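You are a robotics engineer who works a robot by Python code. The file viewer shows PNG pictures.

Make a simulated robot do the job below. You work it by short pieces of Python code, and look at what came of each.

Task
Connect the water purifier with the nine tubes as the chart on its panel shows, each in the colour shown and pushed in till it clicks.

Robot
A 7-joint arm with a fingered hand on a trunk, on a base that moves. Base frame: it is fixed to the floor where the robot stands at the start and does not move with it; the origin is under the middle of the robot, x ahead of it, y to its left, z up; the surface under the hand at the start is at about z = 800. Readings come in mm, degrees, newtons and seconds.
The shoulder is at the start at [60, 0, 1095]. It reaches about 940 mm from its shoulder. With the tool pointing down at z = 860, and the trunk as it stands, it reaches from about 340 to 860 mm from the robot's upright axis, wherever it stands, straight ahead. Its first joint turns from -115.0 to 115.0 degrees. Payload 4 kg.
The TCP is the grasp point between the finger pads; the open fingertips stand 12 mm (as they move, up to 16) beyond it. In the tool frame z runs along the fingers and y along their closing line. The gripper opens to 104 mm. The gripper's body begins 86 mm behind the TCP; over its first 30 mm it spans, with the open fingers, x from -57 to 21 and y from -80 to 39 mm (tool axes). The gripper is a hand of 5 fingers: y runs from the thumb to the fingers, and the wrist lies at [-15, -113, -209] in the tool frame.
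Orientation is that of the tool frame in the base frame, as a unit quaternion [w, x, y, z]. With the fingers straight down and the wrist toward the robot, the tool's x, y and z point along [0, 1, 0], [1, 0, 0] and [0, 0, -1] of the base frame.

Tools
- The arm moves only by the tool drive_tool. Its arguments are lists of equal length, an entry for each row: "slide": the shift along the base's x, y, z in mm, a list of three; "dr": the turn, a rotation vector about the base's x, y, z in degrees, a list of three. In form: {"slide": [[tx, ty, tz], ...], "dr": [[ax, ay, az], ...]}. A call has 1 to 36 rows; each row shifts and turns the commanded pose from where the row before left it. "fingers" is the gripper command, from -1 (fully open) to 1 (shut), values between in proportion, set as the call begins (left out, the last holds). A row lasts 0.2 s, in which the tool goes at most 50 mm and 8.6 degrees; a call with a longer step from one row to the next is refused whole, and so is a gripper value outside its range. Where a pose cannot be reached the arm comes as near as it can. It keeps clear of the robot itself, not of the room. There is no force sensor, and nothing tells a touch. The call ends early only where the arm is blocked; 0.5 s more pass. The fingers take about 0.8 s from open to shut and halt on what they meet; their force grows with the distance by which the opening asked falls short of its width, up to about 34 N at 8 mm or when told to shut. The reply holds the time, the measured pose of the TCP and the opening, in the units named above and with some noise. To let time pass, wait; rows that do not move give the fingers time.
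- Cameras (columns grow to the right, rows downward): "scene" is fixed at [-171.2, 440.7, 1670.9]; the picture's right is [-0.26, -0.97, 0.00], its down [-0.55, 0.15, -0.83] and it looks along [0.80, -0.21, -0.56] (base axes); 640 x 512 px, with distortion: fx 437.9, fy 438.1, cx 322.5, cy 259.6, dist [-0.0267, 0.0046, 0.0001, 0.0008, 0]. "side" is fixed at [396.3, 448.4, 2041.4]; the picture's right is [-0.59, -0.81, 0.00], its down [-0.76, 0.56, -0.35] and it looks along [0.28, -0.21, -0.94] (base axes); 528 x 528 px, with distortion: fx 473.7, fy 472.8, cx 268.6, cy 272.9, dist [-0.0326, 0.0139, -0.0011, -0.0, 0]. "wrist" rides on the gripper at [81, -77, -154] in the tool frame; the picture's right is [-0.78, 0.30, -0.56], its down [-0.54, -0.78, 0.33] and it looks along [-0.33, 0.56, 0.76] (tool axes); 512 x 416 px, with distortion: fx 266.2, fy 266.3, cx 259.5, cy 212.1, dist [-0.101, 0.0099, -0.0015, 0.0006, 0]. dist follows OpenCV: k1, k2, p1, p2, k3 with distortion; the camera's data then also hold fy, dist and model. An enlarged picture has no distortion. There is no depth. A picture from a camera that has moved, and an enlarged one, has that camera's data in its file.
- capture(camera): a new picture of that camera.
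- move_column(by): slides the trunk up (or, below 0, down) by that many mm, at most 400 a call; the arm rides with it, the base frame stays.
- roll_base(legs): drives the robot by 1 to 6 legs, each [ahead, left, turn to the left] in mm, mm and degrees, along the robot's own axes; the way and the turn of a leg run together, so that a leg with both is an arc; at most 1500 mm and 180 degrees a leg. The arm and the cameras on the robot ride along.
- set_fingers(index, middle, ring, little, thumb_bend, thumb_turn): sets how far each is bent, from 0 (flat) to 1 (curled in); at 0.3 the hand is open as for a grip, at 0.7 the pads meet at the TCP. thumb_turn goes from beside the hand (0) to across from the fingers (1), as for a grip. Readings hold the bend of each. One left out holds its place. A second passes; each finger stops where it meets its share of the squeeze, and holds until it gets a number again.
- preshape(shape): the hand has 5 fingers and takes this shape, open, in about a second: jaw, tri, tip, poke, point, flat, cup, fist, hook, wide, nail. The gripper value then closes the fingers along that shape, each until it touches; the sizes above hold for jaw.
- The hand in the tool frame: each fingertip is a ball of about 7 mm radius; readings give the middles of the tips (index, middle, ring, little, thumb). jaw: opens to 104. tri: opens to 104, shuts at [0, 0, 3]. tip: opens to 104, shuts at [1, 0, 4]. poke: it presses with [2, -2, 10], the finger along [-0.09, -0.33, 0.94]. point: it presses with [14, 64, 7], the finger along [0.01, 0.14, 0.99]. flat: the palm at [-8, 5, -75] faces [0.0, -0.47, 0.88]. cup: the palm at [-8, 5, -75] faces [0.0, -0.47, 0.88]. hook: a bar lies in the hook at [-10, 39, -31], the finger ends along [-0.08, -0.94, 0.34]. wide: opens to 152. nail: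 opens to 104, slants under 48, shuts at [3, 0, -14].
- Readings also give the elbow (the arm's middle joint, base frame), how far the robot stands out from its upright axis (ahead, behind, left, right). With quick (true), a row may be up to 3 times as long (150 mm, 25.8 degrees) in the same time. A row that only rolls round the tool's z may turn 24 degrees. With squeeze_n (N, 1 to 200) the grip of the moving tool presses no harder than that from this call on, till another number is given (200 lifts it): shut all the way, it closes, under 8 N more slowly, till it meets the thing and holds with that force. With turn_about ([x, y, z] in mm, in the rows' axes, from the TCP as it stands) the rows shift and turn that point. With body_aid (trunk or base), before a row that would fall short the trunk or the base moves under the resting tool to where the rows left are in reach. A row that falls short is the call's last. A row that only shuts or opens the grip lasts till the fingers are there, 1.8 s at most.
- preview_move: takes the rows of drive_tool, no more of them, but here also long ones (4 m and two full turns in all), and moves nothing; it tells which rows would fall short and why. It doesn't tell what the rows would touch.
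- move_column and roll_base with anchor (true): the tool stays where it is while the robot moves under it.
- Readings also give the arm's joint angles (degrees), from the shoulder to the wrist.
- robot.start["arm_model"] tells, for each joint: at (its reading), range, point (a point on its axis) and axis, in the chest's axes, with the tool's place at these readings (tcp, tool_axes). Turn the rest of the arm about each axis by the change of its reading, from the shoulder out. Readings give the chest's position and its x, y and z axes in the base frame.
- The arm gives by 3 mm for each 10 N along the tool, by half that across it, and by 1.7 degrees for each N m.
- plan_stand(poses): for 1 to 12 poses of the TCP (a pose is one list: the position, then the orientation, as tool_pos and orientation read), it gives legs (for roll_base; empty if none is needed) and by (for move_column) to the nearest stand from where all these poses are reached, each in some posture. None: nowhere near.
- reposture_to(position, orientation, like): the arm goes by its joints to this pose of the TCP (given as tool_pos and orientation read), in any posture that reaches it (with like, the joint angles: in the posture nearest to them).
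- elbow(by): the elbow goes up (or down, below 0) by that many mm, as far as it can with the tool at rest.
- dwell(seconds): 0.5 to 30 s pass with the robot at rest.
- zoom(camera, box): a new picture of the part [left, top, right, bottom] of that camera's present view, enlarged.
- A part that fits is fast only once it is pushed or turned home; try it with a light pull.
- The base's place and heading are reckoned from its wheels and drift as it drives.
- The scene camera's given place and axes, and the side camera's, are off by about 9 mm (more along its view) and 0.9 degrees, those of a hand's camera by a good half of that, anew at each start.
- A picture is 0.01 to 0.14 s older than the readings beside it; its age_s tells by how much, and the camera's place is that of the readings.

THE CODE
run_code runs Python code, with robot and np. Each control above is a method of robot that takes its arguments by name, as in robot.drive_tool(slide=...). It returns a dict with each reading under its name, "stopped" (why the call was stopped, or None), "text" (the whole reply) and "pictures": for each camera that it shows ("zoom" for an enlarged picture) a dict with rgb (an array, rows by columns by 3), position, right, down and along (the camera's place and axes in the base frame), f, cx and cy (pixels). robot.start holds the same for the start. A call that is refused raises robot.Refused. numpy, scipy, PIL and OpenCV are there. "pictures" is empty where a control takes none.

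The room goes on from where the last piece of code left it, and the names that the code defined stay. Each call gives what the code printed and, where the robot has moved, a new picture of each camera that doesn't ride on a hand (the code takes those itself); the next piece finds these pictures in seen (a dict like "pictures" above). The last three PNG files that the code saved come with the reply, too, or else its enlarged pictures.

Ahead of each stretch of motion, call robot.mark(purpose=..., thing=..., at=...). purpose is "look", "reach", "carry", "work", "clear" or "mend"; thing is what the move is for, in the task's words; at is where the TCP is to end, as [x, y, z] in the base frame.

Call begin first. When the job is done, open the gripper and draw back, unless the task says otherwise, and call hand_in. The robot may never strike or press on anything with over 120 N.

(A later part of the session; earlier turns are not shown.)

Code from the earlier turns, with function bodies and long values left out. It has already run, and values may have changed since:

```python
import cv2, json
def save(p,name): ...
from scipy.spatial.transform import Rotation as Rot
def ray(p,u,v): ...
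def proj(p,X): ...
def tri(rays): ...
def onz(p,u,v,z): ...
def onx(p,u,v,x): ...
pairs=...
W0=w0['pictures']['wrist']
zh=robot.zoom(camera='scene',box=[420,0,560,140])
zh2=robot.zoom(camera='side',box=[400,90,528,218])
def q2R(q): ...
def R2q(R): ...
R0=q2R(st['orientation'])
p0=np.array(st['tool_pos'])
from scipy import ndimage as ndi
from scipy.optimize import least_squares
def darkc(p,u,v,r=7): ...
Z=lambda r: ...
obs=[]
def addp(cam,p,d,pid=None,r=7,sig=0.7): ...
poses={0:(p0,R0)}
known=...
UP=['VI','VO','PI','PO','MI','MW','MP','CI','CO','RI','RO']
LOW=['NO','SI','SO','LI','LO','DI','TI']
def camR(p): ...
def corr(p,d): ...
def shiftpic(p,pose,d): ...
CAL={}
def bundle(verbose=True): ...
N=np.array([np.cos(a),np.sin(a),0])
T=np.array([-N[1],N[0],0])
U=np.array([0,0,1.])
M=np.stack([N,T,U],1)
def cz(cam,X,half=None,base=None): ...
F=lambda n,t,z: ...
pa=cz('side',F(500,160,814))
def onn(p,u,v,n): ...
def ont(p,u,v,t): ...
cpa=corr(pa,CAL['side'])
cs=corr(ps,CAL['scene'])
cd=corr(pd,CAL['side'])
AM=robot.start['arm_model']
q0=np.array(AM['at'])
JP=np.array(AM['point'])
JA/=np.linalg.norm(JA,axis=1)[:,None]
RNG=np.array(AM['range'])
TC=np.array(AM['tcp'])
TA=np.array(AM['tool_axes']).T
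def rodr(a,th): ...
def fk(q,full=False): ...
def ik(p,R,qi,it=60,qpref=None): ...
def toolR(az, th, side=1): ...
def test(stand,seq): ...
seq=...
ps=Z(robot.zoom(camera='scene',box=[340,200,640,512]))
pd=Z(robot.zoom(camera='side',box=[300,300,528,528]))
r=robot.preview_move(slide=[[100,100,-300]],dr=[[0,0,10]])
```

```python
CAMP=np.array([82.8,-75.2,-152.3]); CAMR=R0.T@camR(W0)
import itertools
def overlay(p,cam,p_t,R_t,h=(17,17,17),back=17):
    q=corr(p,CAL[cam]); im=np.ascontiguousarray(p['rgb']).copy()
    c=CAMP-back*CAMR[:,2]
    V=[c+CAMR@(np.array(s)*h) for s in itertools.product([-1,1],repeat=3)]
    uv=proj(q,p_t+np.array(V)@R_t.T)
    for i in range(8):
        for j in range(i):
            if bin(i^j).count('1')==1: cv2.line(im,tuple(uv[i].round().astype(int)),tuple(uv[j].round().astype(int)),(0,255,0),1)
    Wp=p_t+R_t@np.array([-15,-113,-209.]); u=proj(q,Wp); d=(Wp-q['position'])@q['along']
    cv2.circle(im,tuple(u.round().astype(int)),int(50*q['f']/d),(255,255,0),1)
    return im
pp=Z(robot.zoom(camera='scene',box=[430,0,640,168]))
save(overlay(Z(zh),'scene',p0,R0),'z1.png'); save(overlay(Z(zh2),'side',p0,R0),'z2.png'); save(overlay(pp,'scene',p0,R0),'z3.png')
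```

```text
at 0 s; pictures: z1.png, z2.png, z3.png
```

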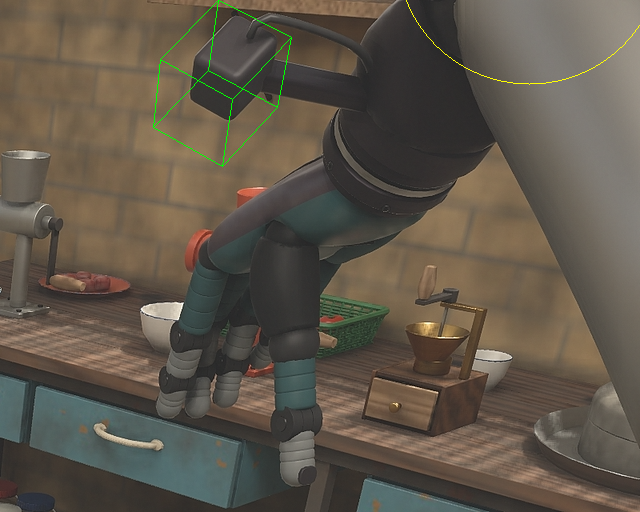

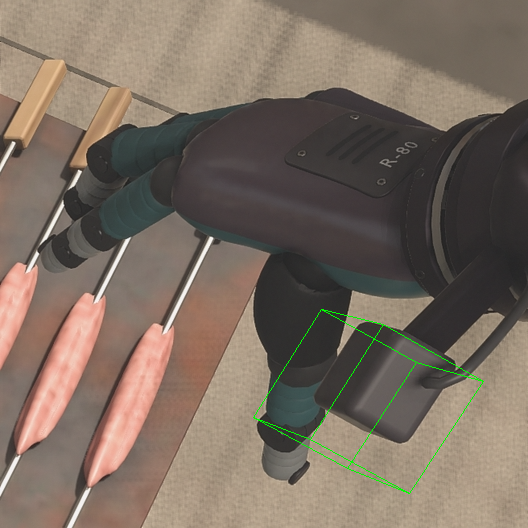

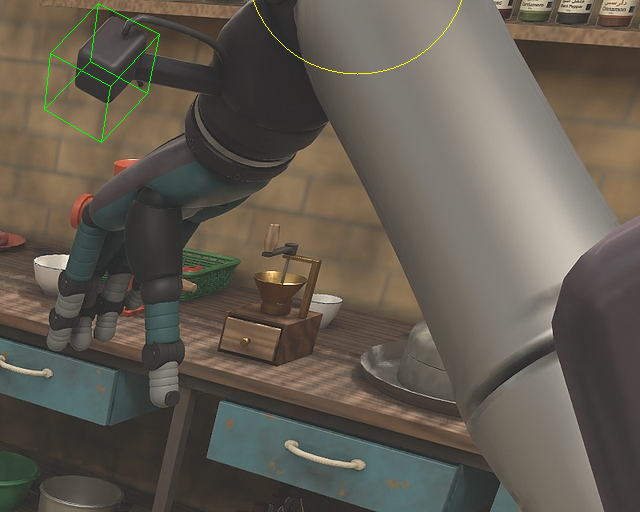

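```python
def show(r,keys=('stopped','clock','tool_pos','orientation','width','bend','fingertips','joint angles','elbow','robot x, y, heading','chest position')):
    for k in keys:
        if k in r: print(k,r[k])
robot.mark(purpose='reach',thing='first orange tube',at=[float(v) for v in F(850,53,815)])
r=robot.roll_base(legs=[[164,37,24.7]]); show(r)
r=robot.move_column(by=120,anchor=True); show(r)
r=robot.preshape(shape='tip'); show(r)
last=r
w1=robot.capture(camera='wrist')['pictures']['wrist']
save(cv2.resize(w1['rgb'],None,fx=2,fy=2,interpolation=cv2.INTER_CUBIC),'z1.png')
c=np.array(r['tool_pos'])+[0,0,50]
h1=cz('scene',c,70); save(h1,'z2.png'); h2=cz('side',c,80); save(h2,'z3.png')
```

```text
stopped None
clock 2.0
tool_pos [657.8, 295.2, 1414.3]
orientation [0.0, 0.539, 0.842, -0.003]
width 103.6
bend [0.3, 0.3, 0.3, 0.3, 0.3, 0.97]
fingertips [[5.6, 58.2, 3.0], [-11.0, 58.9, 3.8], [-27.1, 58.7, -0.1], [-42.7, 57.8, -18.5], [0.4, -59.3, 2.3]]
joint angles [7.2, 14.5, 5.7, 42.5, -0.2, 86.2, -2.2]
elbow [288.1, 121.9, 1434.3]
robot x, y, heading [148.9, 69.5, 24.7]
chest position [150.9, 72.0, 1095.6]
stopped None
clock 4.5
tool_pos [656.1, 296.9, 1413.9]
orientation [0.0, 0.539, 0.842, -0.002]
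width 103.6
bend [0.3, 0.3, 0.3, 0.3, 0.3, 0.97]
fingertips [[5.6, 58.2, 3.0], [-11.0, 58.9, 3.8], [-27.1, 58.7, -0.1], [-42.7, 57.8, -18.5], [0.4, -59.3, 2.3]]
joint angles [8.1, 5.9, 5.0, 74.1, 1.6, 63.2, -3.6]
elbow [240.5, 106.4, 1563.0]
robot x, y, heading [149.1, 69.6, 24.7]
chest position [150.2, 72.4, 1215.3]
stopped None
clock 5.4
tool_pos [656.0, 296.9, 1414.1]
orientation [0.001, 0.54, 0.841, -0.001]
width 99.1
bend [0.31, 0.92, 0.91, 0.92, 0.33, 0.97]
fingertips [[0.2, 57.8, 3.1], [-8.9, -3.1, -44.8], [-25.5, -6.7, -48.5], [-36.5, -8.3, -55.9], [0.4, -59.3, 2.3]]
joint angles [8.0, 5.9, 5.0, 74.1, 1.6, 63.2, -3.5]
elbow [240.5, 106.4, 1563.0]
robot x, y, heading [149.1, 69.6, 24.7]
chest position [150.2, 72.4, 1215.4]
at 5 s; pictures: scene, side, z1.png, z2.png, z3.png
```

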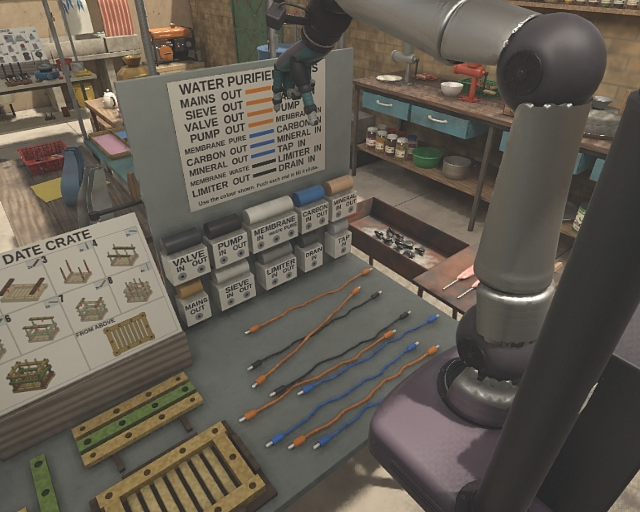

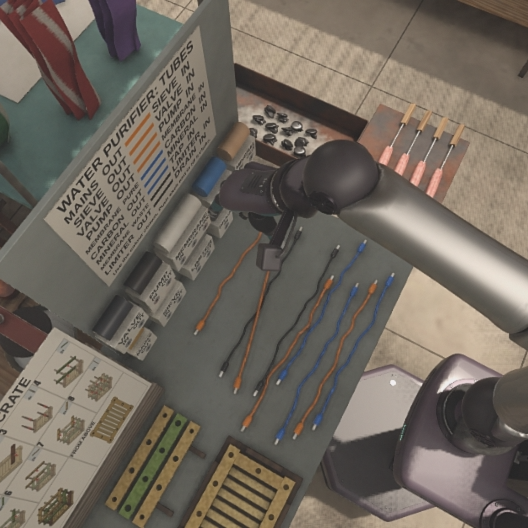

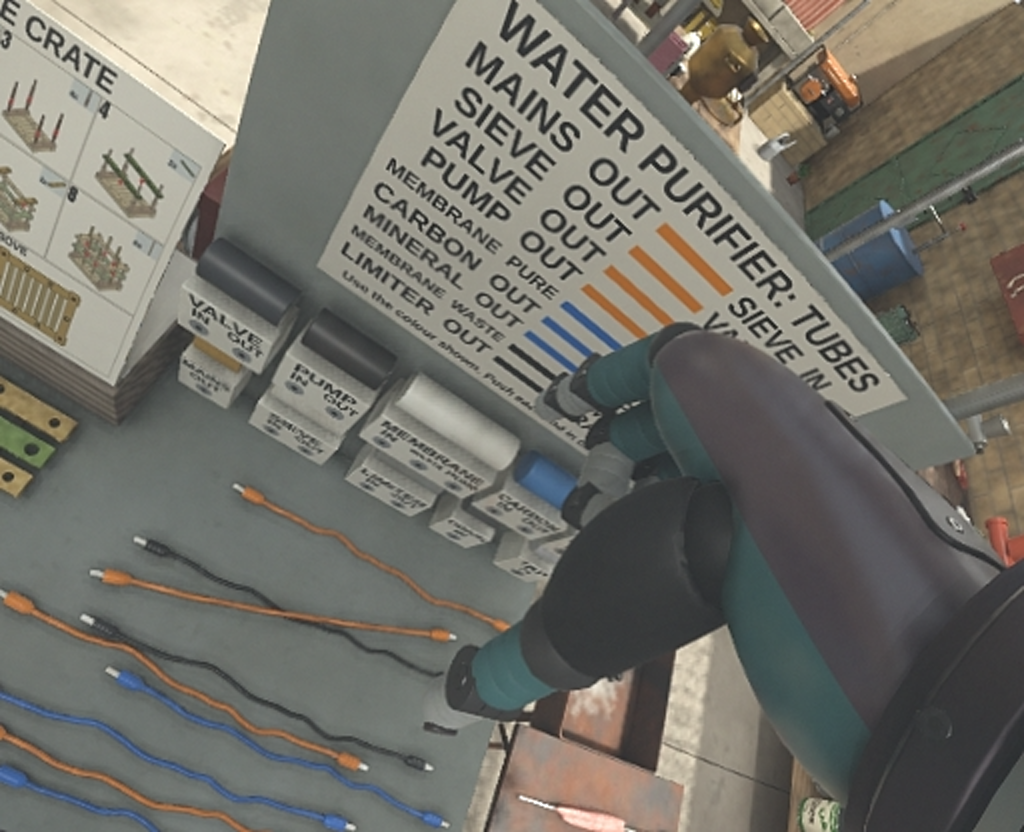

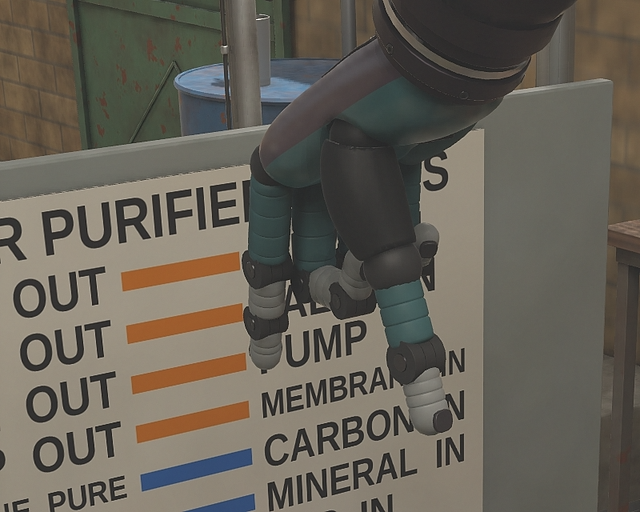

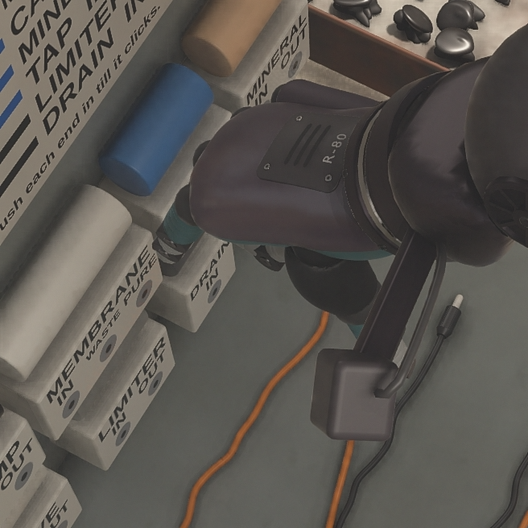

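```python
def rd(r): return np.array(r['tool_pos'],float),q2R(r['orientation'])
p1,R1=rd(last)
np.set_printoptions(precision=2); print(R1.T@(w1['position']-p1), Rot.from_matrix(R1.T@camR(w1)@CAMR.T).as_rotvec(degrees=True)); np.set_printoptions(precision=1)
def wcap():
    global WP
    WP=robot.capture(camera='wrist')['pictures']['wrist']; return WP
def wz(X,half=43):
    return cz('wrist',X,half,base=WP)
def cproj(p,cam,X): return proj(corr(p,CAL[cam]),X)
def mark_img(p,pts,col=(255,0,0)):
    im=np.ascontiguousarray(p['rgb'] if isinstance(p,dict) else p).copy()
    for u,v in pts:
        if np.isfinite(u) and abs(u)<5000 and abs(v)<5000: cv2.drawMarker(im,(int(round(u)),int(round(v))),col,cv2.MARKER_CROSS,9,1)
    return im
WP=w1
ims=[]
for k in ['VO','PO','MW']:
    p=wz(CAL['P'][k]-[0,0,60],50); ims.append(p)
    save(mark_img(p,[cproj(p,'wrist',CAL['P'][j]) for j in UP+LOW]),'z%d.png'%len(ims))
def rows_for(wps,p=None,R=None):
    if p is None: p,R=rd(last)
    sl=[];dr=[]
    for pp,RR in wps:
        sl.append([float(v) for v in pp-p]); dr.append([float(v) for v in Rot.from_matrix(RR@R.T).as_rotvec(degrees=True)]); p,R=pp,RR
    return sl,dr
TR=lambda az,th,side=1: M@toolR(az,th,side)
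wps=[(F(820,53,900),TR(90,30)),(F(850,53,815),TR(90,30)),(F(820,53,900),TR(90,30)),(F(760,100,1000),TR(30,30)),(F(860,176,882),TR(0,30)),(F(900,176,882),TR(0,30)),(F(800,100,900),TR(0,30)),(F(750,-200,900),TR(-80,30)),(F(750,-270,815),TR(-90,30))]
sl,dr=rows_for(wps); print(robot.preview_move(slide=sl,dr=dr)['text'])
```

```text
[  80.17  -76.48 -154.78] [-0.09  0.12 -0.08]
every row is in reach
fingertips at the last pose, as now bent (base frame): [[742.0, 40.0, 814.0], [783.0, 95.0, 852.0], [781.0, 111.0, 846.0], [777.0, 124.0, 846.0], [848.0, 90.0, 815.0]]
at 5 s; pictures: scene, side, z1.png, z2.png, z3.png
```

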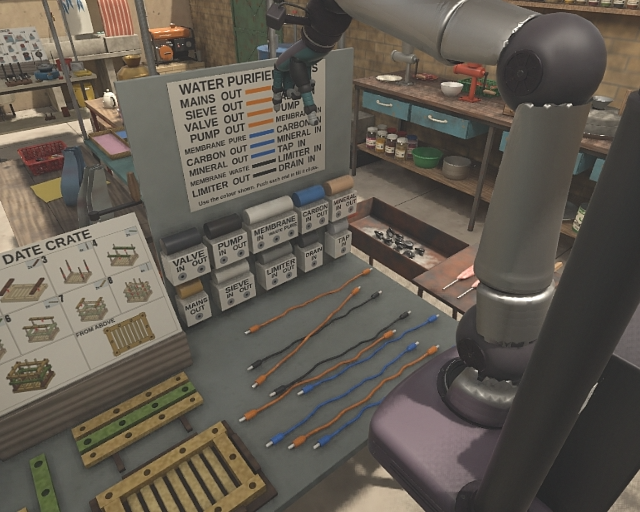

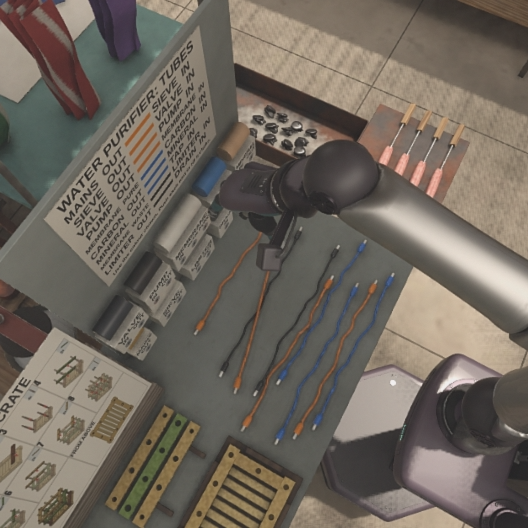

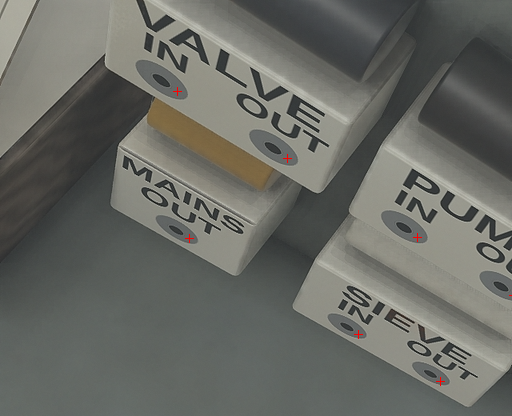

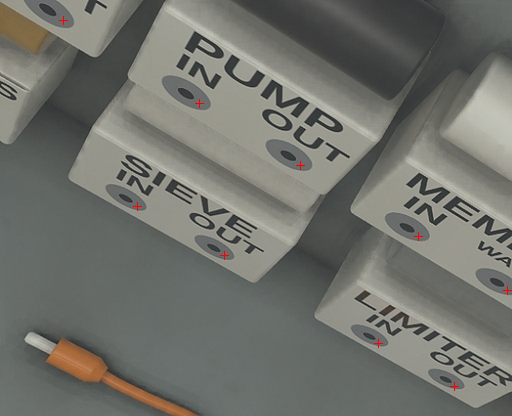

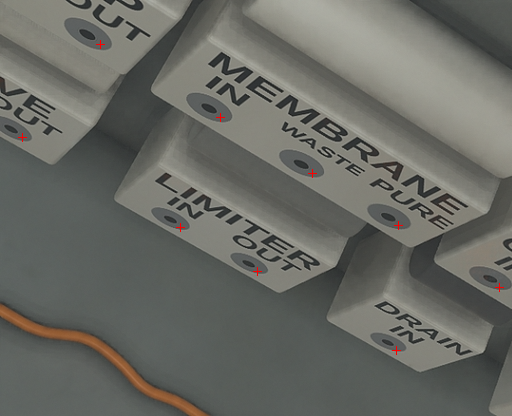

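```python
np.set_printoptions(precision=4)
for i in range(3):
    w=wcap(); print(w['position'],w['right'],w['along'])
print(CAMR, R1.T@camR(w1))
np.set_printoptions(precision=1)
CAMP=np.array([81,-77,-154.])
CAMR=Rot.from_matrix(np.array([CAMR,R1.T@camR(w1)])).mean().as_matrix()
def toolof(w):
    Rc=Rot.from_matrix(camR(w)).as_matrix(); R=Rc@CAMR.T; return w['position']-R@CAMP,R
poses[0]=toolof(W0); poses[1]=toolof(w1)
addp('wrist',ims[0],{'VI':(161,80),'VO':(273,148),'NO':(176,230),'PI':(404,227),'SI':(347,326),'SO':(430,374)},1)
addp('wrist',ims[1],{'PI':(185,93),'PO':(289,155),'SI':(125,198),'SO':(213,247),'MI':(407,227),'LI':(370,336),'LO':(446,379)},1)
addp('wrist',ims[2],{'MI':(209,108),'MW':(301,164),'MP':(389,216),'LI':(170,219),'LO':(249,264),'DI':(388,342),'CI':(490,279)},1)
addp('wrist',ims[1],{'O1L':(26,337)},1,r=0,sig=1.5)
import inspect
src='''
def bundle(verbose=True):
    names=sorted({o[2] for o in obs if o[2] not in known and o[2] not in UP+LOW})
    pids=sorted(poses)
    n0=18+6*len(pids)
    x0=np.zeros(n0+5+18+3*len(names))
    x0[n0:n0+5]=CAL['g']
    PN=UP+LOW
    for i,k in enumerate(PN): x0[n0+5+i]=CAL['t'][k]
    x0[:18]=np.r_[CAL['scene'],CAL['side'],CAL['wrist']]
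    for i,k in enumerate(names):
        x0[n0+23+3*i:n0+26+3*i]=CAL['P'][k] if k in CAL['P'] else tri([ray(corr(o[1],CAL[o[0]]),o[3],o[4]) for o in obs if o[2]==k])[0]
    groups={}
    for j,o in enumerate(obs): groups.setdefault(id(o[1]),[]).append(j)
    def unpack(x):
        a,dn,zu,zl,zt=x[n0:n0+5]; n=np.array([np.cos(np.radians(a)),np.sin(np.radians(a)),0]); t=np.array([-n[1],n[0],0])
        P={k:n*dn+t*x[n0+5+i]+[0,0,zu if k in UP else zl] for i,k in enumerate(PN)}
        for i,k in enumerate(names): P[k]=x[n0+23+3*i:n0+26+3*i]
        dp={pid:x[18+6*i:24+6*i] for i,pid in enumerate(pids)}
        for k,(pid,v) in known.items():
            P[k]=poses[pid][0]+dp[pid][:3]+Rot.from_rotvec(np.radians(dp[pid][3:])).apply(poses[pid][1]@v)
        return P,dp,{'scene':x[0:6],'side':x[6:12],'wrist':x[12:18]}
    def res(x,split=False):
        P,dp,C=unpack(x); rr=np.zeros((len(obs),2))
        for js in groups.values():
            cam,p,_,_,_,_,pid=obs[js[0]]
            q=corr(p,C[cam])
            if cam=='wrist': q=shiftpic(q,poses[pid],dp[pid])
            rr[js]=(proj(q,np.array([P[obs[j][2]] for j in js]))-np.array([obs[j][3:5] for j in js]))/np.array([[obs[j][5]] for j in js])
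        if split: return rr
        r=list(rr.ravel())
        r+=list(x[0:6]/[9,9,14,.7,.7,.7])+list(x[6:12]/[9,9,14,.7,.7,.7])+list(x[12:18]/[4,4,6,.35,.35,.35])
        for pid in pids: r+=list(dp[pid]/([7,7,1,.15,.15,.6] if pid==0 else PSIG))
        for k in names:
            if k in pairs: r.append((P[k][2]-x[n0+4])/1.0)
        return np.array(r)
    s=least_squares(res,x0,loss='soft_l1',f_scale=2,x_scale='jac')
    P,dp,C=unpack(s.x); CAL.update(C); CAL['P']=P; CAL['g']=s.x[n0:n0+5]; CAL['t']=dict(zip(PN,s.x[n0+5:n0+23])); CAL['dp']=dp
    cov=np.linalg.inv(s.jac.T@s.jac); sd=np.sqrt(np.diag(cov))
    if verbose:
        np.set_printoptions(precision=2)
        print('C',C,'\\nsd',sd[:18]); print('geom',CAL['g'],sd[n0:n0+6]); print({k:round(float(v),1) for k,v in CAL['t'].items()})
        for k,v in dp.items(): print('dp',k,v)
        rr=res(s.x,True); print('rms',np.sqrt((rr**2).mean()))
        for o,r in zip(obs,rr):
            if np.abs(r).max()>2.5: print(o[0],o[2],o[6],r)
        np.set_printoptions(precision=1)
    global N,T,M
    a=np.radians(CAL['g'][0]); N=np.array([np.cos(a),np.sin(a),0]); T=np.array([-N[1],N[0],0]); M=np.stack([N,T,U],1)
'''
exec(src); PSIG=[.5,.5,.5,.1,.1,.1]
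bundle()
for k in pairs: print(k,CAL['P'][k]@M)
```

```text
[ 553.   338.4 1568.7] [ 0.5939 -0.5803  0.5572] [ 0.6442 -0.0719 -0.7615]
[ 553.   338.4 1568.7] [ 0.5939 -0.5803  0.5572] [ 0.6442 -0.0719 -0.7615]
[ 553.   338.4 1568.7] [ 0.5939 -0.5803  0.5572] [ 0.6442 -0.0719 -0.7615]
[[-0.7756 -0.5358 -0.3336]
 [ 0.298  -0.7769  0.5547]
 [-0.5564  0.3308  0.7622]] [[-0.7764 -0.5361 -0.3314]
 [ 0.2982 -0.7757  0.5563]
 [-0.5552  0.3331  0.7621]]
C {'scene': array([-7.36, 10.34, 22.13, -0.06, -0.78, -0.42]), 'side': array([-1.86,  1.32, -5.89,  0.05,  0.18, -0.06]), 'wrist': array([ 2.42, -1.81,  2.93,  0.02,  0.26, -0.13])} 
sd [4.04 3.21 7.24 0.13 0.23 0.17 1.99 1.8  6.03 0.11 0.12 0.24 0.74 1.01 1.68 0.17 0.14 0.2 ]
geom [  24.91  918.51 1019.15  880.19  812.66] [0.26 2.69 5.03 6.45 6.91 4.1 ]
{'VI': 201.1, 'VO': 151.3, 'PI': 88.6, 'PO': 38.8, 'MI': -22.9, 'MW': -72.6, 'MP': -122.2, 'CI': -183.9, 'CO': -233.7, 'RI': -296.5, 'RO': -345.5, 'NO': 181.5, 'SI': 86.9, 'SO': 37.2, 'LI': -57.2, 'LO': -107.0, 'DI': -201.4, 'TI': -320.7}
dp 0 [-2.44  4.92  0.52  0.01 -0.04  0.19]
dp 1 [ 0.01 -0.05 -0.1  -0.02  0.01 -0.  ]
rms 0.24722923339000494
O1L [851.4  88.  812.8]
O1R [ 852.8 -390.3  812.6]
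K1L [737.  150.3 812.7]
K1R [ 749.3 -327.7  812.6]
O2L [681.8 169.4 812.8]
O2R [ 806.9 -293.2  812.8]
K2L [636.3 150.5 812.7]
K2R [ 629.9 -328.2  812.5]
O3L [620.8 240.9 812.7]
O3R [ 604.5 -237.4  812.6]
B1L [598.2  97.8 812.7]
B1R [ 569.2 -380.6  812.6]
B2L [532.8 227.8 812.6]
B2R [ 534.3 -251.   812.5]
O4L [499.8 194.6 812.8]
O4R [ 492.  -283.3  812.5]
B3L [467.  152.7 812.7]
B3R [ 459.3 -326.1  812.7]
at 5 s; pictures: none, as the robot has not moved
```

```python
def chest(r=None):
    r=r or last; return np.array(r['chest position'],float),np.array(r['chest axes'],float).T
def ikb(p,R,qi):
    c,Rc=chest(); return ik(Rc.T@(p-c),Rc.T@R,qi)
def fkb(q):
    c,Rc=chest(); p,R,pts,_=fk(q,True); return c+Rc@p,Rc@R,c+pts@Rc.T
qn=np.array(last['joint angles']); print(fkb(qn)[0],last['tool_pos'])
pg=F(815,55,900); Rg=TR(90,30)
qg,e1,e2=ikb(pg,Rg,[15,50,10,90,-40,-30,20]); print(qg,e1,e2)
for s in np.linspace(0,1,9):
    p,R,pts=fkb(qn+(qg-qn)*s); print((p@M).round(),'wrist',(pts[5]@M).round(),'cam',((p+R@CAMP)@M).round(),'ix',((p+R@[0,65,3])@M).round())
q=qg
for p,R in [(F(851,60,813),TR(90,30)),(F(780,60,1000),TR(60,30)),(F(720,150,1150),TR(20,30)),(F(860,87,880),TR(0,30))]:
    q,e1,e2=ikb(p,R,q); print(q.round(),round(e1),round(e2))
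```

```text
[ 655.   294.8 1415.2] [656.0, 296.9, 1414.1]
[ 37.2  73.2  42.8  88.6 -71.9  -0.3  50.9] 9.97597952322408e-13 4.468056016887346e-13
[ 718.   -9. 1415.] wrist [ 605.  -23. 1625.] cam [ 642.   73. 1569.] ix [ 783.   -9. 1412.]
[ 765.  -37. 1341.] wrist [ 660.  -31. 1555.] cam [ 702.   58. 1493.] ix [ 830.  -44. 1336.]
[ 801.  -60. 1264.] wrist [ 701.  -41. 1479.] cam [ 746.   44. 1413.] ix [ 865.  -70. 1257.]
[ 826.  -74. 1186.] wrist [ 727.  -53. 1402.] cam [ 773.   31. 1335.] ix [ 890.  -84. 1179.]
[ 841.  -75. 1109.] wrist [ 741.  -63. 1325.] cam [ 786.   24. 1262.] ix [ 905.  -84. 1102.]
[ 846.  -61. 1036.] wrist [ 743.  -69. 1251.] cam [ 786.   24. 1196.] ix [ 910.  -68. 1030.]
[842. -33. 974.] wrist [ 735.  -72. 1184.] cam [ 777.   29. 1142.] ix [907. -37. 968.]
[831.   7. 927.] wrist [ 721.  -70. 1124.] cam [ 760.   38. 1101.] ix [896.   6. 922.]
[815.  55. 900.] wrist [ 702.  -63. 1074.] cam [ 738.   48. 1074.] ix [880.  57. 897.]
[ 37.  93.  51.  73. -76.   6.  40.] 0 0
[ -3.  41.  -1. 110.  -6. -17.  49.] 0 0
[-88.  65. -90. 106.  44.  41.  74.] 0 0
[-56. 100. -76.  69.  52.  45. 109.] 0 0
at 5 s; pictures: none, as the robot has not moved
```

```python
def ik(p,R,qi,it=60,j3=None):
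    q=np.array(qi,float)
    for k in range(it):
        pp,RR,pts,axs=fk(q,True)
        e=np.r_[(p-pp)/300,Rot.from_matrix(R@RR.T).as_rotvec()]
        J=np.concatenate([np.cross(axs,pp-pts).T/300,axs.T])
        if j3 is not None:
            J=np.vstack([J,np.eye(7)[2]]); e=np.r_[e,np.radians(j3-q[2])]
        dq=J.T@np.linalg.solve(J@J.T+1e-4*np.eye(len(e)),e)
        dq*=min(1,0.2/(np.abs(dq).max()+1e-9))
        q=np.clip(q+np.degrees(dq),RNG[:,0],RNG[:,1])
    pp,RR=fk(q)
    return q,np.linalg.norm(p-pp),np.degrees(np.linalg.norm(Rot.from_matrix(R@RR.T).as_rotvec()))
def ikb(p,R,qi,j3=None):
    c,Rc=chest(); return ik(Rc.T@(p-c),Rc.T@R,qi,j3=j3)
pg=F(785,58,905); Rg=TR(90,30)
qg,e1,e2=ikb(pg,Rg,[15,50,10,90,-40,-30,20],j3=12); print(qg,e1,e2)
for s in np.linspace(0,1,9):
    p,R,pts=fkb(qn+(qg-qn)*s); print((p@M).round(),'wrist',(pts[5]@M).round(),'cam',((p+R@CAMP)@M).round(),'ix',((p+R@[0,65,3])@M).round())
q=qg
for p,R in [(F(851,60,813),TR(90,30)),(F(800,60,900),TR(60,30)),(F(760,100,1000),TR(30,30)),(F(720,150,1150),TR(0,30)),(F(860,87,880),TR(0,30))]:
    for j3 in (None,12):
        q2,e1,e2=ikb(p,R,q,j3); print(j3,q2.round(),round(e1),round(e2))
    q=q2
```

```text
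[ 16.9  60.   12.   95.5 -69.6 -23.5  70.8] 3.0685246886277446e-13 2.2414143368805478e-14
[ 718.   -9. 1415.] wrist [ 605.  -23. 1625.] cam [ 642.   73. 1569.] ix [ 783.   -9. 1412.]
[ 769.  -43. 1355.] wrist [ 650.  -33. 1561.] cam [ 701.   55. 1503.] ix [ 834.  -53. 1353.]
[ 811.  -70. 1292.] wrist [ 685.  -42. 1492.] cam [ 745.   39. 1434.] ix [ 874.  -84. 1294.]
[ 842.  -84. 1227.] wrist [ 709.  -50. 1421.] cam [ 774.   28. 1364.] ix [ 905. -101. 1231.]
[ 863.  -84. 1159.] wrist [ 722.  -57. 1348.] cam [ 788.   24. 1296.] ix [ 926. -100. 1166.]
[ 871.  -68. 1089.] wrist [ 724.  -62. 1276.] cam [ 787.   26. 1231.] ix [ 934.  -81. 1096.]
[ 861.  -38. 1020.] wrist [ 715.  -64. 1206.] cam [ 771.   33. 1172.] ix [ 925.  -46. 1026.]
[833.   6. 956.] wrist [ 698.  -63. 1140.] cam [ 744.   42. 1121.] ix [898.   2. 959.]
[785.  58. 905.] wrist [ 672.  -60. 1079.] cam [ 708.   51. 1079.] ix [850.  60. 902.]
None [ 14.  78.  12.  73. -81. -21.  81.] 0 0
12 [ 14.  78.  12.  73. -81. -22.  81.] 0 0
None [ -7.  58.  -6. 102.  -8. -26.  55.] 0 0
12 [  8.  59.  12. 102.   7. -26.  26.] 0 0
None [-27.  41.  -8. 110.  81. -28.   4.] 0 0
12 [-10.  42.  12. 110.  77. -39.  -0.] 0 0
None [-20.  30.  20.  95. 120. -74. -15.] 0 0
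12 [-26.  30.  12.  95. 124. -71. -16.] 0 0
None [-19.  72.   3.  69. 111. -52.  -8.] 0 0
12 [-14.  73.  12.  69. 103. -57.  -7.] 0 0
at 5 s; pictures: none, as the robot has not moved
```

```python
from scipy.spatial.transform import Slerp
from scipy.interpolate import PchipInterpolator
def path_rows(wps,v=45.,w=8.,p=None,R=None,ease=True):
    """smooth path through waypoints; v mm/row, w deg/row"""
    if p is None: p,R=CMD
    P=[p]+[x[0] for x in wps]; Rs=[R]+[x[1] for x in wps]
    d=[max(np.linalg.norm(P[i+1]-P[i])/v,np.degrees(Rot.from_matrix(Rs[i+1]@Rs[i].T).magnitude())/w,1e-3) for i in range(len(wps))]
    s=np.r_[0,np.cumsum(d)]
    sp=PchipInterpolator(s,np.array(P)@M) if len(P)>2 else (lambda x: np.array([np.interp(x,s,(np.array(P)@M)[:,i]) for i in range(3)]).T)
    sl=Slerp(s,Rot.from_matrix(np.array(Rs)))
    ss=np.linspace(0,s[-1],400); pp=sp(ss)@M.T; RR=sl(ss)
    dd=np.maximum(np.linalg.norm(np.diff(pp,axis=0),axis=1)/v,np.degrees((RR[1:]*RR[:-1].inv()).magnitude())/w)+1e-9
    L=np.r_[0,np.cumsum(dd)]
    n=max(1,int(np.ceil(L[-1]+(1 if ease and L[-1]>2 else 0))))
    wt=np.ones(n)
    if ease and n>=4: wt[0]=.5; wt[-1]=.5
    si=np.clip(np.interp(np.cumsum(wt)/wt.sum()*L[-1],L,ss),0,s[-1])
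    out=[(M@sp(np.array([x]))[0],sl([x]).as_matrix()[0]) for x in si]
    return out
LOG=[]
def run_rows(pts,fingers=None,check=True,**kw):
    global last,CMD
    for i in range(0,len(pts),36):
        ch=pts[i:i+36]; sl,dr=rows_for(ch,*CMD)
        if check:
            t=robot.preview_move(slide=sl,dr=dr)['text']
            if not t.startswith('every row'): print('PREVIEW:',t); raise RuntimeError('unreachable')
        k=dict(kw)
        if fingers is not None and i==0: k['fingers']=fingers
        last=robot.drive_tool(slide=sl,dr=dr,**k); CMD=ch[-1]
        if last['stopped']: print('STOPPED',last['text']); CMD=rd(last); raise RuntimeError('stopped')
    return last
def go(wps,v=45.,w=8.,fingers=None,**kw):
    return run_rows(path_rows(wps,v,w),fingers,**kw)
def stat():
    p,R=rd(last); pc,Rc=toolof(wcap())
    print('t',last['clock'],'cmd',CMD[0]@M,'read',p@M,'cam',pc@M,'dR read/cam',M.T@Rot.from_matrix(R@CMD[1].T).as_rotvec(degrees=True),M.T@Rot.from_matrix(Rc@CMD[1].T).as_rotvec(degrees=True))
    print(' w',last['width'],'tips',last['fingertips'][0],last['fingertips'][4],'q',last['joint angles'])
CMD=toolof(wcap())
pm=F(680,30,1100); Rm=TR(90,15)
qm,_,_=ikb(pm,Rm,qn,j3=8); print(qm)
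for s in np.linspace(0,1,6):
    p,R,pts=fkb(qm+(qg-qm)*s); print((p@M).round(),'ix',((p+R@[0,45,3])@M).round())
```

```text
[ 13.7  16.9   8.  119.4  62.1  15.7 -58.6]
[ 680.   30. 1100.] ix [ 725.   31. 1097.]
[ 704.   -7. 1054.] ix [ 748.  -11. 1048.]
[ 740.  -27. 1017.] ix [ 784.  -34. 1014.]
[777. -22. 983.] ix [821. -28. 983.]
[797.  11. 946.] ix [842.   7. 947.]
[785.  58. 905.] ix [830.  60. 902.]
at 5 s; pictures: none, as the robot has not moved
```

```python
go([(F(690,25,1090),TR(90,0))],fingers=0.4); stat()
def add_ports(pid,keys,half=43,save_n=0):
    """auto-measure port centres in wrist zooms"""
    out=[]
    for k in keys:
        u,v=cproj(WP,'wrist',CAL['P'][k])
        if not (15<u<497 and 15<v<401): continue
        p=wz(CAL['P'][k],half); out.append((k,p))
    return out
def tile(ps,cols=4,sz=None):
    ims=[np.asarray(i) for i in ps]
    if sz: ims=[cv2.resize(i,sz,interpolation=cv2.INTER_AREA) for i in ims]
    while len(ims)%cols: ims.append(np.zeros_like(ims[0]))
    return np.vstack([np.hstack(ims[i:i+cols]) for i in range(0,len(ims),cols)])
def portcrop(k,p,cam='wrist',h=70):
    u,v=cproj(p,cam,CAL['P'][k]); im=mark_img(p,[(u,v)]); im=np.pad(im,((h,h),(h,h),(0,0)))
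    c=np.ascontiguousarray(im[int(v):int(v)+2*h,int(u):int(u)+2*h]); cv2.putText(c,k,(2,14),0,.5,(255,255,0),1); return c
w2=WP; poses[2]=toolof(w2); PZ2=add_ports(2,UP+LOW)
save(cv2.resize(w2['rgb'],None,fx=2,fy=2,interpolation=cv2.INTER_CUBIC),'z1.png')
save(tile([portcrop(k,p) for k,p in PZ2],6),'z2.png')
pl2=wz(CAL['P']['O1L']-25*T); save(mark_img(pl2,[cproj(pl2,'wrist',CAL['P']['O1L'])]),'z3.png')
```

```text
t 8.4 cmd [ 690.   25. 1090.] read [ 688.1   23.9 1091.1] cam [ 690.    25.3 1091. ] dR read/cam [-0.   0.3  0.2] [-0.2  0.2  0.2]
 w 29.8 tips [-0.5, 22.4, 3.9] [-0.1, -24.4, 2.9] q [0.1, 17.1, 1.6, 118.2, -7.3, 8.0, 7.7]
at 8 s; pictures: scene, side, z1.png, z2.png, z3.png
```

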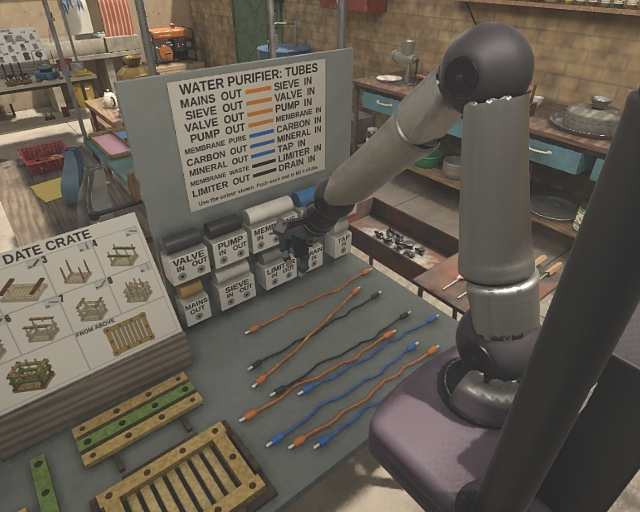

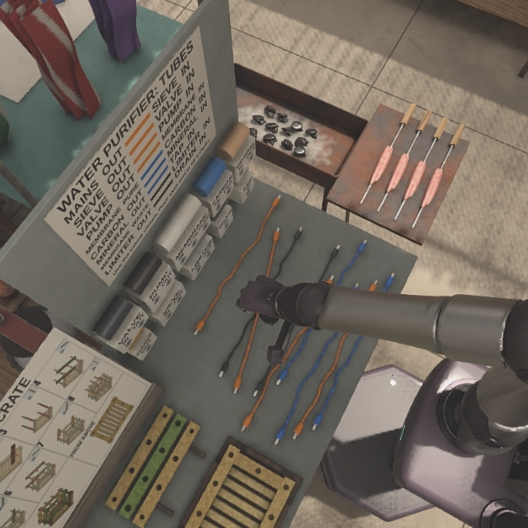

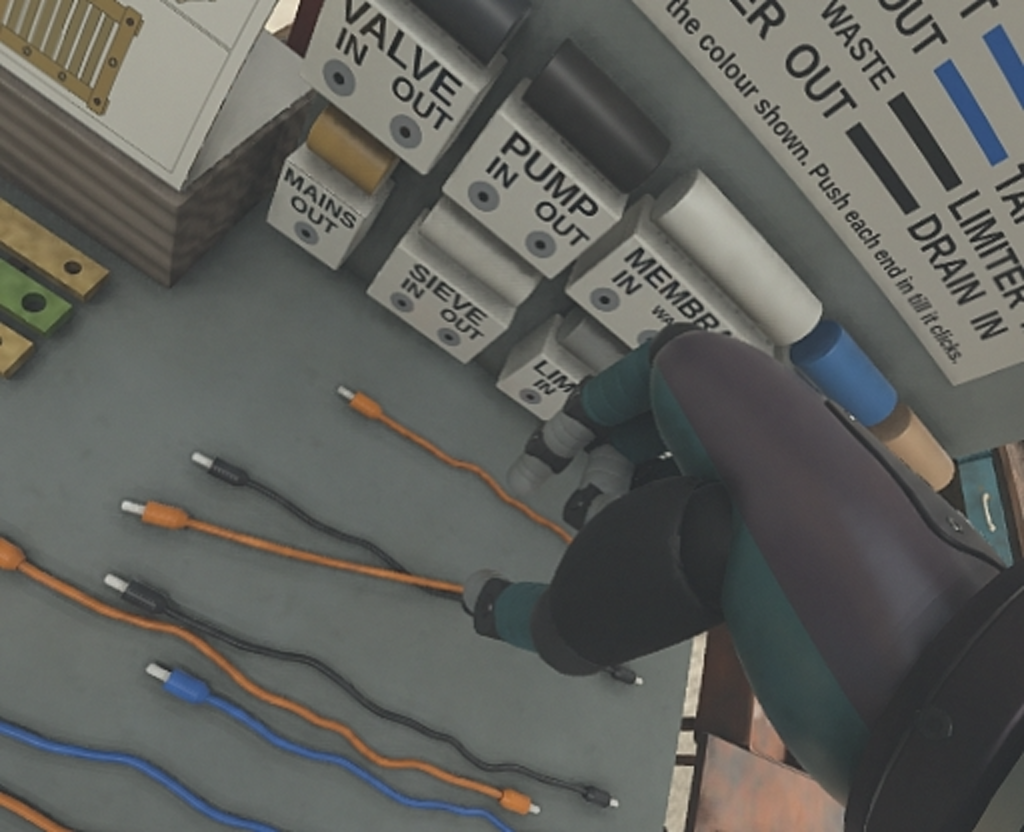

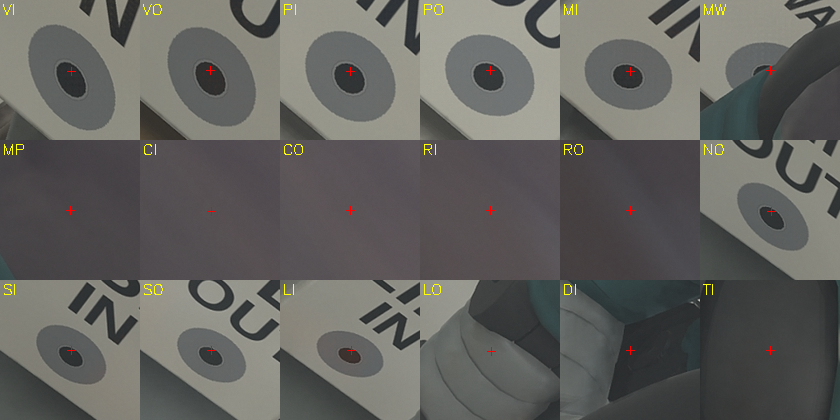

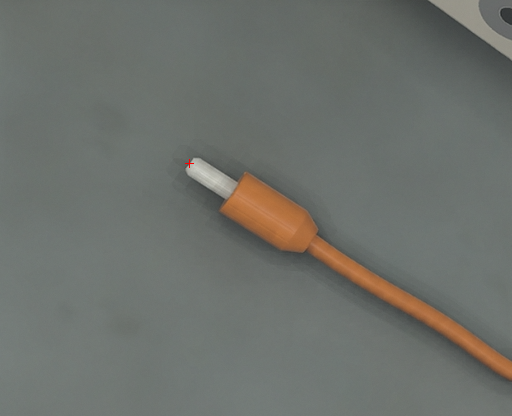

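```python
def portc(p,u,v,rad=22):
    g=ndi.gaussian_filter(p['rgb'].astype(float).mean(2),0.8)
    y,x=np.mgrid[0:g.shape[0],0:g.shape[1]]; m=(x-u)**2+(y-v)**2<=rad*rad
    lo=np.percentile(g[m],2); hi=np.percentile(g[(x-u)**2+(y-v)**2<=(2*rad)**2],60)
    lab,n=ndi.label(g<lo+0.4*(hi-lo))
    best=None
    for i in set(np.unique(lab[m]))-{0}:
        mm=lab==i
        if mm.sum()<25: continue
        c=np.array([x[mm].mean(),y[mm].mean()]); d=np.hypot(*(c-[u,v]))
        if best is None or d<best[0]: best=(d,c,mm.sum())
    return best
def use_ports(pid,PZ,keys,sig=0.7):
    for k,p in PZ:
        if k in keys:
            u,v=cproj(p,'wrist',CAL['P'][k]); b=portc(p,u,v); print(k,b[1]-[u,v],b[2],end='; ')
            obs.append(('wrist',p,k,b[1][0],b[1][1],sig,pid))
    print()
use_ports(2,PZ2,['VI','VO','PI','PO','MI','NO','SI','SO','LI'])
addp('wrist',pl2,{'O1L':(189,164)},2,r=0,sig=1.5)
bundle(False)
r=robot.reposture_to(position=[float(v) for v in F(800,60,895)],orientation=R2q(TR(90,30)),like=[float(v) for v in qg]); last=r; CMD=(F(800,60,895),TR(90,30)); stat()
w3=WP; poses[3]=toolof(w3); PZ3=add_ports(3,UP+LOW)
save(cv2.resize(w3['rgb'],None,fx=2,fy=2,interpolation=cv2.INTER_CUBIC),'z1.png')
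save(tile([portcrop(k,p) for k,p in PZ3],6),'z2.png')
def tipsb(pose=None):
    p,R=pose or toolof(WP); return p+np.array(last['fingertips'])@R.T
def circ(im,p,cam,X,r,col=(0,255,0)):
    q=corr(p,CAL[cam]); u=proj(q,X); d=np.linalg.norm(X-q['position']); cv2.circle(im,(int(u[0]*16),int(u[1]*16)),int(16*r*q['f']/d),col,1,cv2.LINE_AA,4)
pl3=wz(CAL['P']['O1L']-25*T); tp=tipsb(); pt3=wz((tp[0]+tp[4])/2,50)
im=np.ascontiguousarray(pt3['rgb']).copy(); circ(im,pt3,'wrist',tp[0],7); circ(im,pt3,'wrist',tp[4],7)
save(np.hstack([mark_img(pl3,[cproj(pl3,'wrist',CAL['P']['O1L'])]),im]),'z3.png')
```

```text
VI [-0.2  8.4] 696; VO [-0.5  8.2] 706; PI [-1.4  7.4] 665; PO [-2.2  6.4] 606; MI [-2.8  5.4] 520; NO [0.8 7. ] 373; SI [-0.4  6. ] 346; SO [-0.5  5.4] 324; LI [-1.2  4.7] 275; 
t 11.0 cmd [800.  60. 895.] read [800.6  58.9 896.4] cam [801.   59.3 894.9] dR read/cam [ 0.  -0.1 -0. ] [ 0.  -0.1 -0.2]
 w 29.8 tips [-0.5, 22.4, 3.9] [-0.1, -24.4, 2.9] q [17.0, 62.4, 12.9, 92.3, -71.1, -22.5, 71.9]
at 11 s; pictures: scene, side, z1.png, z2.png, z3.png
```

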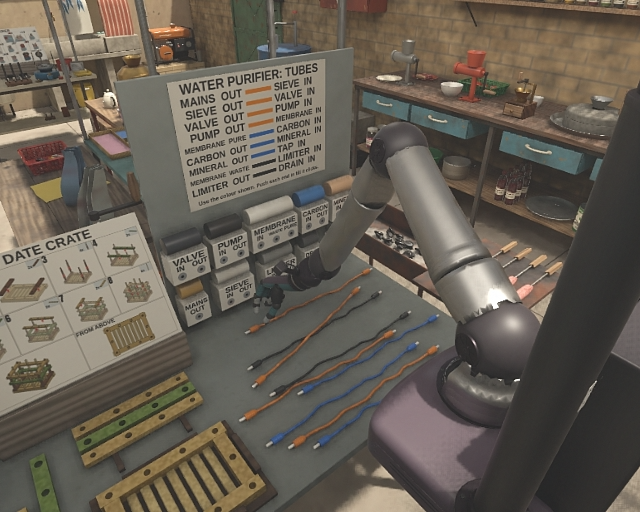

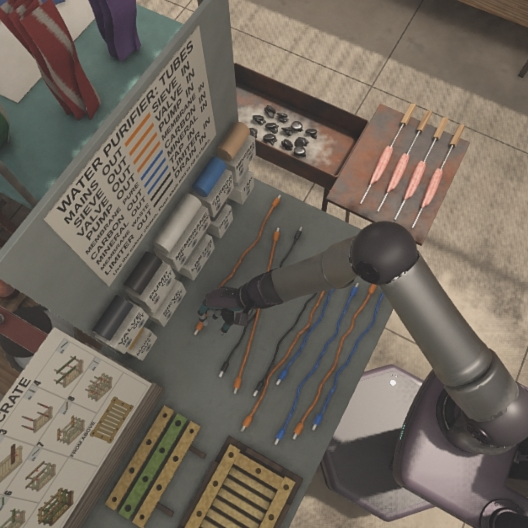

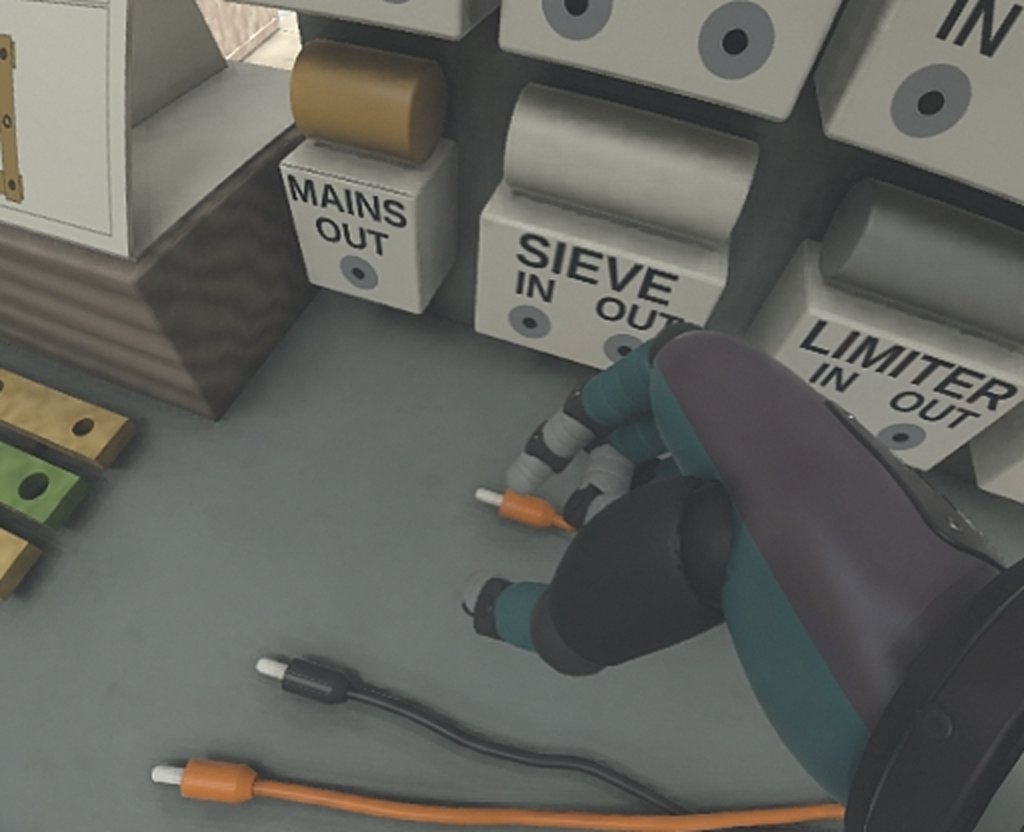

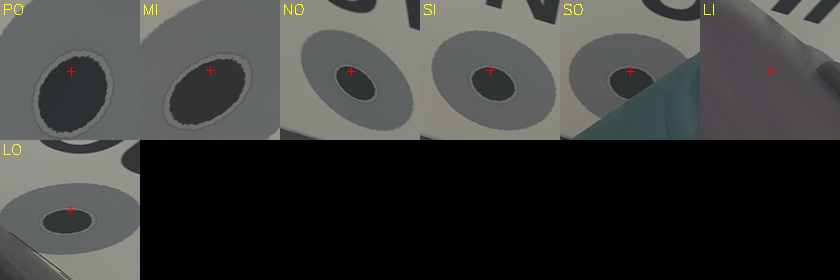

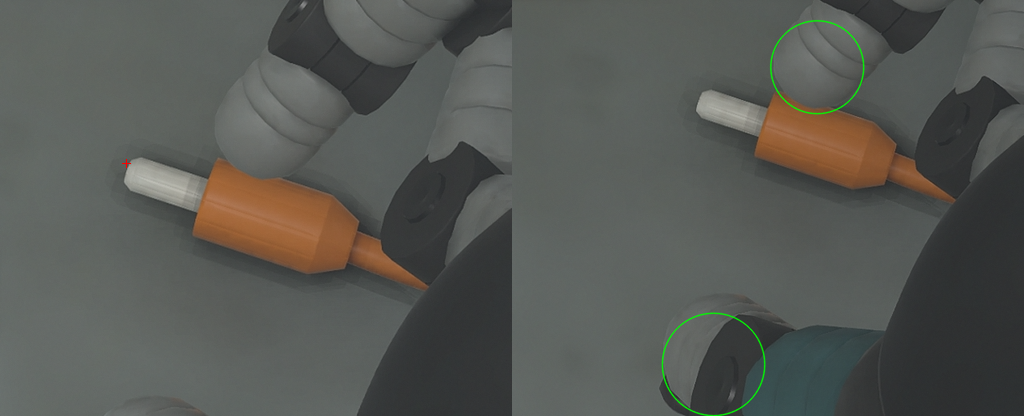

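```python
for k,p in PZ3:
    if k in ('PO','MI','NO','SI','LO'):
        u,v=cproj(p,'wrist',CAL['P'][k]); b=portc(p,u,v+(20 if k in('PO','MI') else 11),rad=40 if k in('PO','MI') else 24); print(k,b[1]-[u,v],b[2]); obs.append(('wrist',p,k,b[1][0],b[1][1],0.8,3))
addp('wrist',pl3,{'O1L':(127,172)},3,r=0,sig=1.5)
known['ix3']=(3,np.array(last['fingertips'][0])); addp('wrist',pt3,{'ix3':(308,64)},3,r=0,sig=4)
bundle()
print(CAL['P']['O1L']@M)
pk=wz(CAL['P']['K1L']-25*T); po=wz(CAL['P']['O2L']-25*T)
save(np.hstack([mark_img(pk,[cproj(pk,'wrist',CAL['P']['K1L'])]),mark_img(po,[cproj(po,'wrist',CAL['P']['O2L'])])]),'z1.png')
tp=tipsb(); hs=cz('scene',tp[0]); hd=cz('side',tp[0])
for nm,p,cam in (('z2.png',hs,'scene'),('z3.png',hd,'side')):
    im=np.ascontiguousarray(p['rgb']).copy()
    for i in range(5): circ(im,p,cam,tp[i],7)
    save(im,nm)
```

```text
PO [ 1.4 23.1] 3879
MI [-3.5 21.3] 3453
NO [ 4.2 12.3] 852
SI [ 2.4 13.5] 1031
LO [-3.5 10.9] 881
C {'scene': array([-5.98,  9.67, 18.65, -0.21, -0.77, -0.59]), 'side': array([-1.97,  1.66, -8.18,  0.08,  0.23, -0.18]), 'wrist': array([ 1.97, -1.49,  3.43,  0.  ,  0.27, -0.25])} 
sd [3.22 1.97 1.95 0.09 0.17 0.12 1.64 1.58 1.75 0.08 0.09 0.18 0.5  0.7  1.16 0.13 0.1  0.16]
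geom [  25.04  919.58 1014.66  874.32  807.62] [0.2  0.89 1.17 1.32 1.62 2.86]
{'VI': 199.2, 'VO': 149.1, 'PI': 86.0, 'PO': 35.9, 'MI': -26.1, 'MW': -76.2, 'MP': -126.2, 'CI': -188.3, 'CO': -238.5, 'RI': -301.7, 'RO': -351.1, 'NO': 179.2, 'SI': 84.1, 'SO': 34.0, 'LI': -61.1, 'LO': -111.2, 'DI': -206.3, 'TI': -326.5}
dp 0 [-2.56  3.1   1.06 -0.05 -0.08  0.17]
dp 1 [ 0.06 -0.17 -0.17 -0.05  0.01 -0.01]
dp 2 [-0.27 -0.16 -0.43  0.05  0.06  0.01]
dp 3 [ 0.21  0.3   0.38 -0.02 -0.04 -0.01]
rms 0.2692684014088679
[852.   85.8 807.9]
at 11 s; pictures: z1.png, z2.png, z3.png
```

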